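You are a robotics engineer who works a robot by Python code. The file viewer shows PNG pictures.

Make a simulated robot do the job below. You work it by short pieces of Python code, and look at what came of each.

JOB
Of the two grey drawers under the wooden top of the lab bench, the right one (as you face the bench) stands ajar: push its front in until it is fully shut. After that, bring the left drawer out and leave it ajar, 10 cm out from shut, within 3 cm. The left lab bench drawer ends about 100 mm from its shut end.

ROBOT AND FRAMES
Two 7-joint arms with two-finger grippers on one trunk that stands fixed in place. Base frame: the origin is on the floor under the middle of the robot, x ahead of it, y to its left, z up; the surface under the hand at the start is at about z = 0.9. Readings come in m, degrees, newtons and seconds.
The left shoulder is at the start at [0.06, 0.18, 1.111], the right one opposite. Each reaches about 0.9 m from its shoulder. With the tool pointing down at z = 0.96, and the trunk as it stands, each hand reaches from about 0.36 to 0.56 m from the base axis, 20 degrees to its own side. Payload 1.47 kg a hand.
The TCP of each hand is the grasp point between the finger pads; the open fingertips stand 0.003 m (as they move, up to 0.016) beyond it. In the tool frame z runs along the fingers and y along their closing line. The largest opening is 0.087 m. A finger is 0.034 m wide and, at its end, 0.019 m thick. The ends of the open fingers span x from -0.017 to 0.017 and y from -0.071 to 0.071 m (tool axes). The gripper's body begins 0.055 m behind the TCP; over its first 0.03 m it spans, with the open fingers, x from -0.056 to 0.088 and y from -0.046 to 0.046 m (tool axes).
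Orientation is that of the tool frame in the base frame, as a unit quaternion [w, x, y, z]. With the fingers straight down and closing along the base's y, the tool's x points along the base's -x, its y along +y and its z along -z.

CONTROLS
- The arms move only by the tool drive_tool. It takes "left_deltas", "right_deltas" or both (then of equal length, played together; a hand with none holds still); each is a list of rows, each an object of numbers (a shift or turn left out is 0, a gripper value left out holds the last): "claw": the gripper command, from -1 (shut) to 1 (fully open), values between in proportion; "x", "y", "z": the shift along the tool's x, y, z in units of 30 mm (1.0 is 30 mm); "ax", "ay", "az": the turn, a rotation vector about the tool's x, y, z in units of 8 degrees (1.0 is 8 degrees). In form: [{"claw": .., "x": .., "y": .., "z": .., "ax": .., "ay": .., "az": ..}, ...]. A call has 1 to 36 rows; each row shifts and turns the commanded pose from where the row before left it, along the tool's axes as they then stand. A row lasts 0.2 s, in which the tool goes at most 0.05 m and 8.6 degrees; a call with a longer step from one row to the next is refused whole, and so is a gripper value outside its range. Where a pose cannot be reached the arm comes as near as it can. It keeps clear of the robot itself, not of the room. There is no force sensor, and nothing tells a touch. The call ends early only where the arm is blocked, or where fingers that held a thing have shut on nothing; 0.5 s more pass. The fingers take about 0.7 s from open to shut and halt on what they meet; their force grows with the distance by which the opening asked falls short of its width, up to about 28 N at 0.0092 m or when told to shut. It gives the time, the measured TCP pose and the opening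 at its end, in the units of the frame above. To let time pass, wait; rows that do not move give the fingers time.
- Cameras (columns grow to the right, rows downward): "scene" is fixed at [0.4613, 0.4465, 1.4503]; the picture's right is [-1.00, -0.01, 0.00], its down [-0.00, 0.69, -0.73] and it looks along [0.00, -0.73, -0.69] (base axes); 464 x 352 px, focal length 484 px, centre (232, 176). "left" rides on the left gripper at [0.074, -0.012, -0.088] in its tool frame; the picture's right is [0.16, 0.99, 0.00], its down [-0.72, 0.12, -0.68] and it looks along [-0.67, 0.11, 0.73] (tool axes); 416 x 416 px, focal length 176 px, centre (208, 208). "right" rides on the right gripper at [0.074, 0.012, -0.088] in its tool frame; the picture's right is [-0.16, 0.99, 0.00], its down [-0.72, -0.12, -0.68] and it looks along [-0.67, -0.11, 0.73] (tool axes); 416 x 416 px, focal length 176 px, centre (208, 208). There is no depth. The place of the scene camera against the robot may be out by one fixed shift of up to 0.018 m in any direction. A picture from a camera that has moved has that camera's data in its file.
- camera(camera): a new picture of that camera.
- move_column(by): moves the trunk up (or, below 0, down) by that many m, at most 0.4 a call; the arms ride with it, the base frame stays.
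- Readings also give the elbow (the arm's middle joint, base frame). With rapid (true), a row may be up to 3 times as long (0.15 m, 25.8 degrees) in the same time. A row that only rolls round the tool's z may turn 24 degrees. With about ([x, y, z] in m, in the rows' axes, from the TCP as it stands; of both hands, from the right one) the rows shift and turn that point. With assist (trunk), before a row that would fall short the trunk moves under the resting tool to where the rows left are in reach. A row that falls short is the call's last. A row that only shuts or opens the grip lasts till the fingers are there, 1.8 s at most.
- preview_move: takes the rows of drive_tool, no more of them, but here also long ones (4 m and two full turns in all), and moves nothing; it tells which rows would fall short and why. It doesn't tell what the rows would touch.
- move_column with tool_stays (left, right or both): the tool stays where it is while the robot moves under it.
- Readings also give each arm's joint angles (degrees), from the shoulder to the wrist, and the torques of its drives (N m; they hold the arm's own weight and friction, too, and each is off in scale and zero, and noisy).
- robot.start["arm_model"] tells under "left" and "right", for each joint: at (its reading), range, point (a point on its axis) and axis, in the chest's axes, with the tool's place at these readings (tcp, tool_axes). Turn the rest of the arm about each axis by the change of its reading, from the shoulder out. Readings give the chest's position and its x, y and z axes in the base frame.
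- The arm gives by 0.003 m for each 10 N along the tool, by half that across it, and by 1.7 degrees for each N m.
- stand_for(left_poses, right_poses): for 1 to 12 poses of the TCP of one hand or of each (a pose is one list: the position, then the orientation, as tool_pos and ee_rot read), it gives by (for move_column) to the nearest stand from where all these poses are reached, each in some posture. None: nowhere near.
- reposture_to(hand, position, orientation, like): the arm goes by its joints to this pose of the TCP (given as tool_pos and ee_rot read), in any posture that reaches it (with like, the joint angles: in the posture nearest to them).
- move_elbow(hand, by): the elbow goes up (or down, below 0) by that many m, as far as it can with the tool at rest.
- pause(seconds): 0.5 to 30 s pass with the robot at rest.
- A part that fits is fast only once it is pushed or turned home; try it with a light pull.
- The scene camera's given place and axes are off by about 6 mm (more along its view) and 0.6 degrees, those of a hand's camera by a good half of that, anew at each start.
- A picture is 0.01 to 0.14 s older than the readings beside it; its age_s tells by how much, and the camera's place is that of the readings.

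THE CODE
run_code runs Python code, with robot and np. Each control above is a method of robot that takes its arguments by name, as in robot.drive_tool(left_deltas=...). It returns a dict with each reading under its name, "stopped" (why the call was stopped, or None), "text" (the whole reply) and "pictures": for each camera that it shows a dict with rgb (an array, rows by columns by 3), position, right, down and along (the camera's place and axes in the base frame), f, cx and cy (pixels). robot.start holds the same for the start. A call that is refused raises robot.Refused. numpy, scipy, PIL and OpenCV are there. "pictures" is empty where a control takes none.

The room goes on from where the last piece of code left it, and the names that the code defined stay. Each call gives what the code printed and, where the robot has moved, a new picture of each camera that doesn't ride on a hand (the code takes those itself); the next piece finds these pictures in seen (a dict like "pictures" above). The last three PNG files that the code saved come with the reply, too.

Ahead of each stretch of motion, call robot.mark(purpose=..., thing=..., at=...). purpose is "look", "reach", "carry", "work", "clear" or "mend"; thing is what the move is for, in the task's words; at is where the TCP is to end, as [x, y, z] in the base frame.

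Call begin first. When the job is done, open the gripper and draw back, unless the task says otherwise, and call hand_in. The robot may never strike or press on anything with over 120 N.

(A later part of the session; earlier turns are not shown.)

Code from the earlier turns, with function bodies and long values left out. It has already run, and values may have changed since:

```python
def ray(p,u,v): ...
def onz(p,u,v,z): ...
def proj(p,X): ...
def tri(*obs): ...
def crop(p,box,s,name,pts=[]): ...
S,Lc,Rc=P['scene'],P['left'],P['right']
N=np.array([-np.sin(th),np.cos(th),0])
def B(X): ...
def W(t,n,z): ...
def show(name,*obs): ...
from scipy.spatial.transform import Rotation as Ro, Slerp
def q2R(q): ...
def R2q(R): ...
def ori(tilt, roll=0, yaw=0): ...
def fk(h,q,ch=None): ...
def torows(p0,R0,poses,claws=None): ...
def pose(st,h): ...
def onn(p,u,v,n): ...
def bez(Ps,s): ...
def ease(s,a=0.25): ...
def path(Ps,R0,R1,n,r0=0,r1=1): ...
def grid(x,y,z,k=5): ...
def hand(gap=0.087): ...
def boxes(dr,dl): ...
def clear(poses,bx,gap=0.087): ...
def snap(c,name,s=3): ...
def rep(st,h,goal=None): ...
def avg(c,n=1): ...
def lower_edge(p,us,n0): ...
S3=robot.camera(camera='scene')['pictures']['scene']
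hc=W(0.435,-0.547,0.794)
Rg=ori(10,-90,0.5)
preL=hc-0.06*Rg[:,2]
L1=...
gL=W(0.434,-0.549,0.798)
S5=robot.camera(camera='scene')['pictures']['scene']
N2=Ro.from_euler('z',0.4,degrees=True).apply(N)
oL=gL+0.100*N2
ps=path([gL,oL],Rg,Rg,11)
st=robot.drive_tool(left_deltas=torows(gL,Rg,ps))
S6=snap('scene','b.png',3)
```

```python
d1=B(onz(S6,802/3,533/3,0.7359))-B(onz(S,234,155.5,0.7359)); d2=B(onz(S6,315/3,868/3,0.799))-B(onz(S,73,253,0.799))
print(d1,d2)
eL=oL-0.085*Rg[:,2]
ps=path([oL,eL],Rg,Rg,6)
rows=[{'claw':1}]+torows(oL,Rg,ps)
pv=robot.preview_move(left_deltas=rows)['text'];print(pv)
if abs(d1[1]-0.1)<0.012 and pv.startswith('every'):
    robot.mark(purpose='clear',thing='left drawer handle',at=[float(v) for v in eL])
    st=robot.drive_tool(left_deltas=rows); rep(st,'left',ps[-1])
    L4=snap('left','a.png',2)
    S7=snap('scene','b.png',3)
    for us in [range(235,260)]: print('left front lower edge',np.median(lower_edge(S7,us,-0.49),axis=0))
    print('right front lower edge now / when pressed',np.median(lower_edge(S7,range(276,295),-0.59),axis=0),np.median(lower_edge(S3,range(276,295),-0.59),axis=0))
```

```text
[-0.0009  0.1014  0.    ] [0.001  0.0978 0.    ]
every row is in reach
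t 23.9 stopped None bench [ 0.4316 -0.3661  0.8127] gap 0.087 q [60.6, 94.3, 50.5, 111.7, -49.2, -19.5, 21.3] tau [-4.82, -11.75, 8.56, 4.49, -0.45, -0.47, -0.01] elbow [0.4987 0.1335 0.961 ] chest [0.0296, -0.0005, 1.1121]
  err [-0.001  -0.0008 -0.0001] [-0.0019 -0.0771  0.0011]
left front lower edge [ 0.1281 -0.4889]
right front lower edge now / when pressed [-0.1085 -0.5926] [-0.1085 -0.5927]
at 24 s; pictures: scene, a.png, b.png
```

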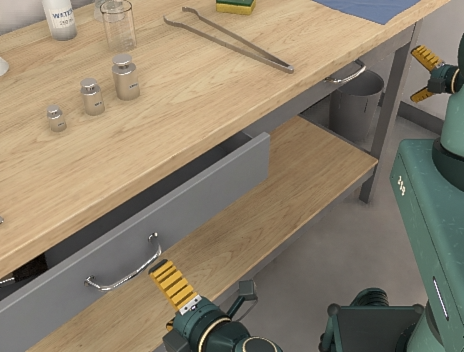

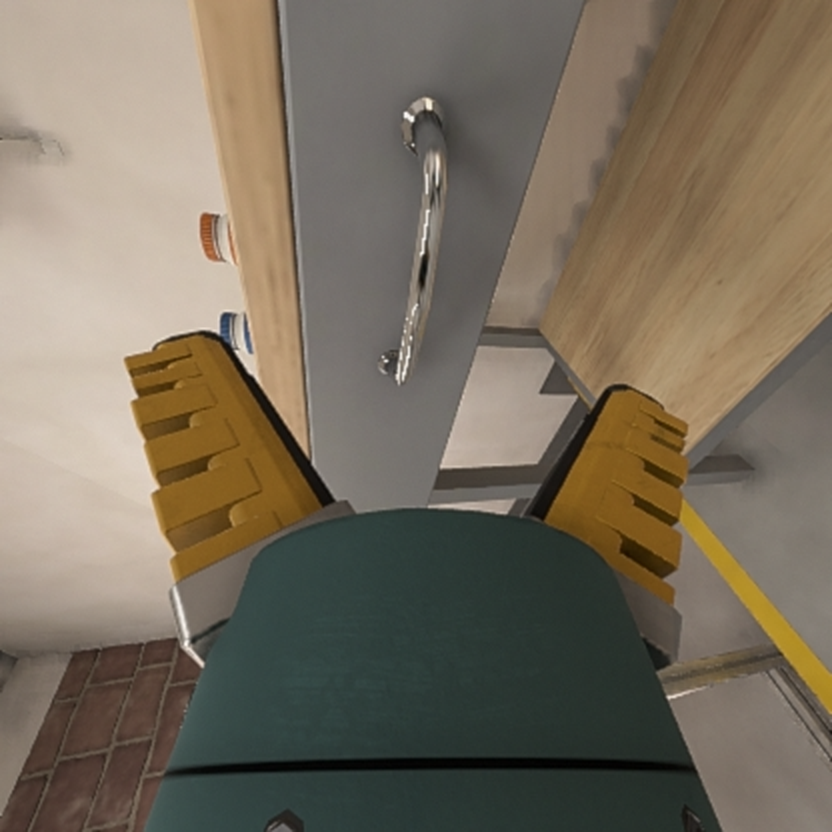

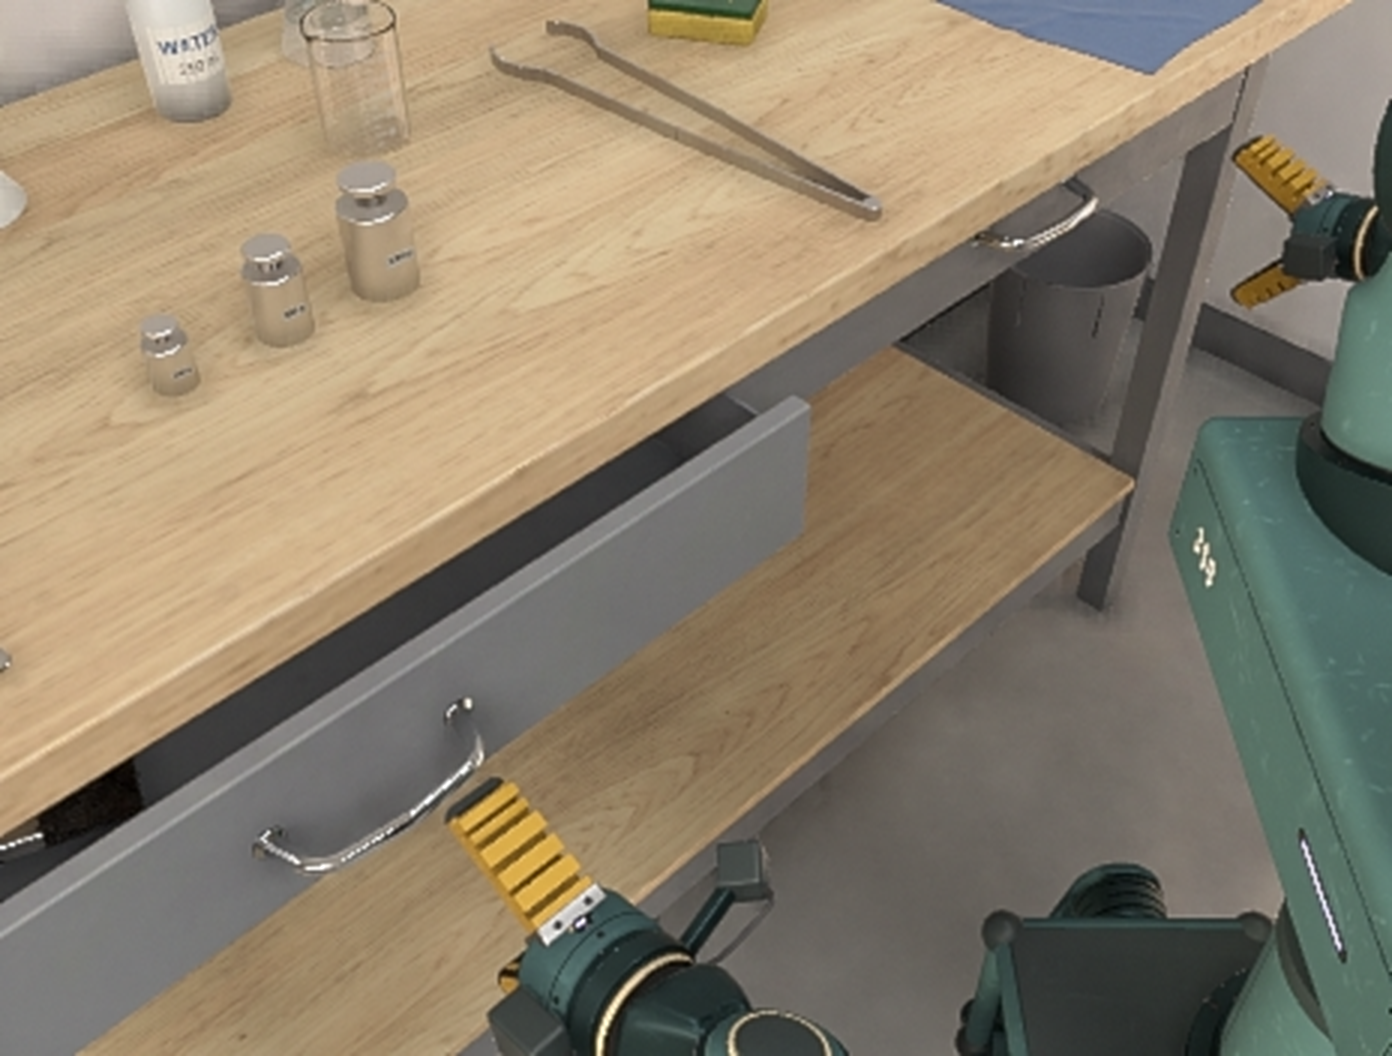

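Request:
hand_in()

```text
Handed in.
```

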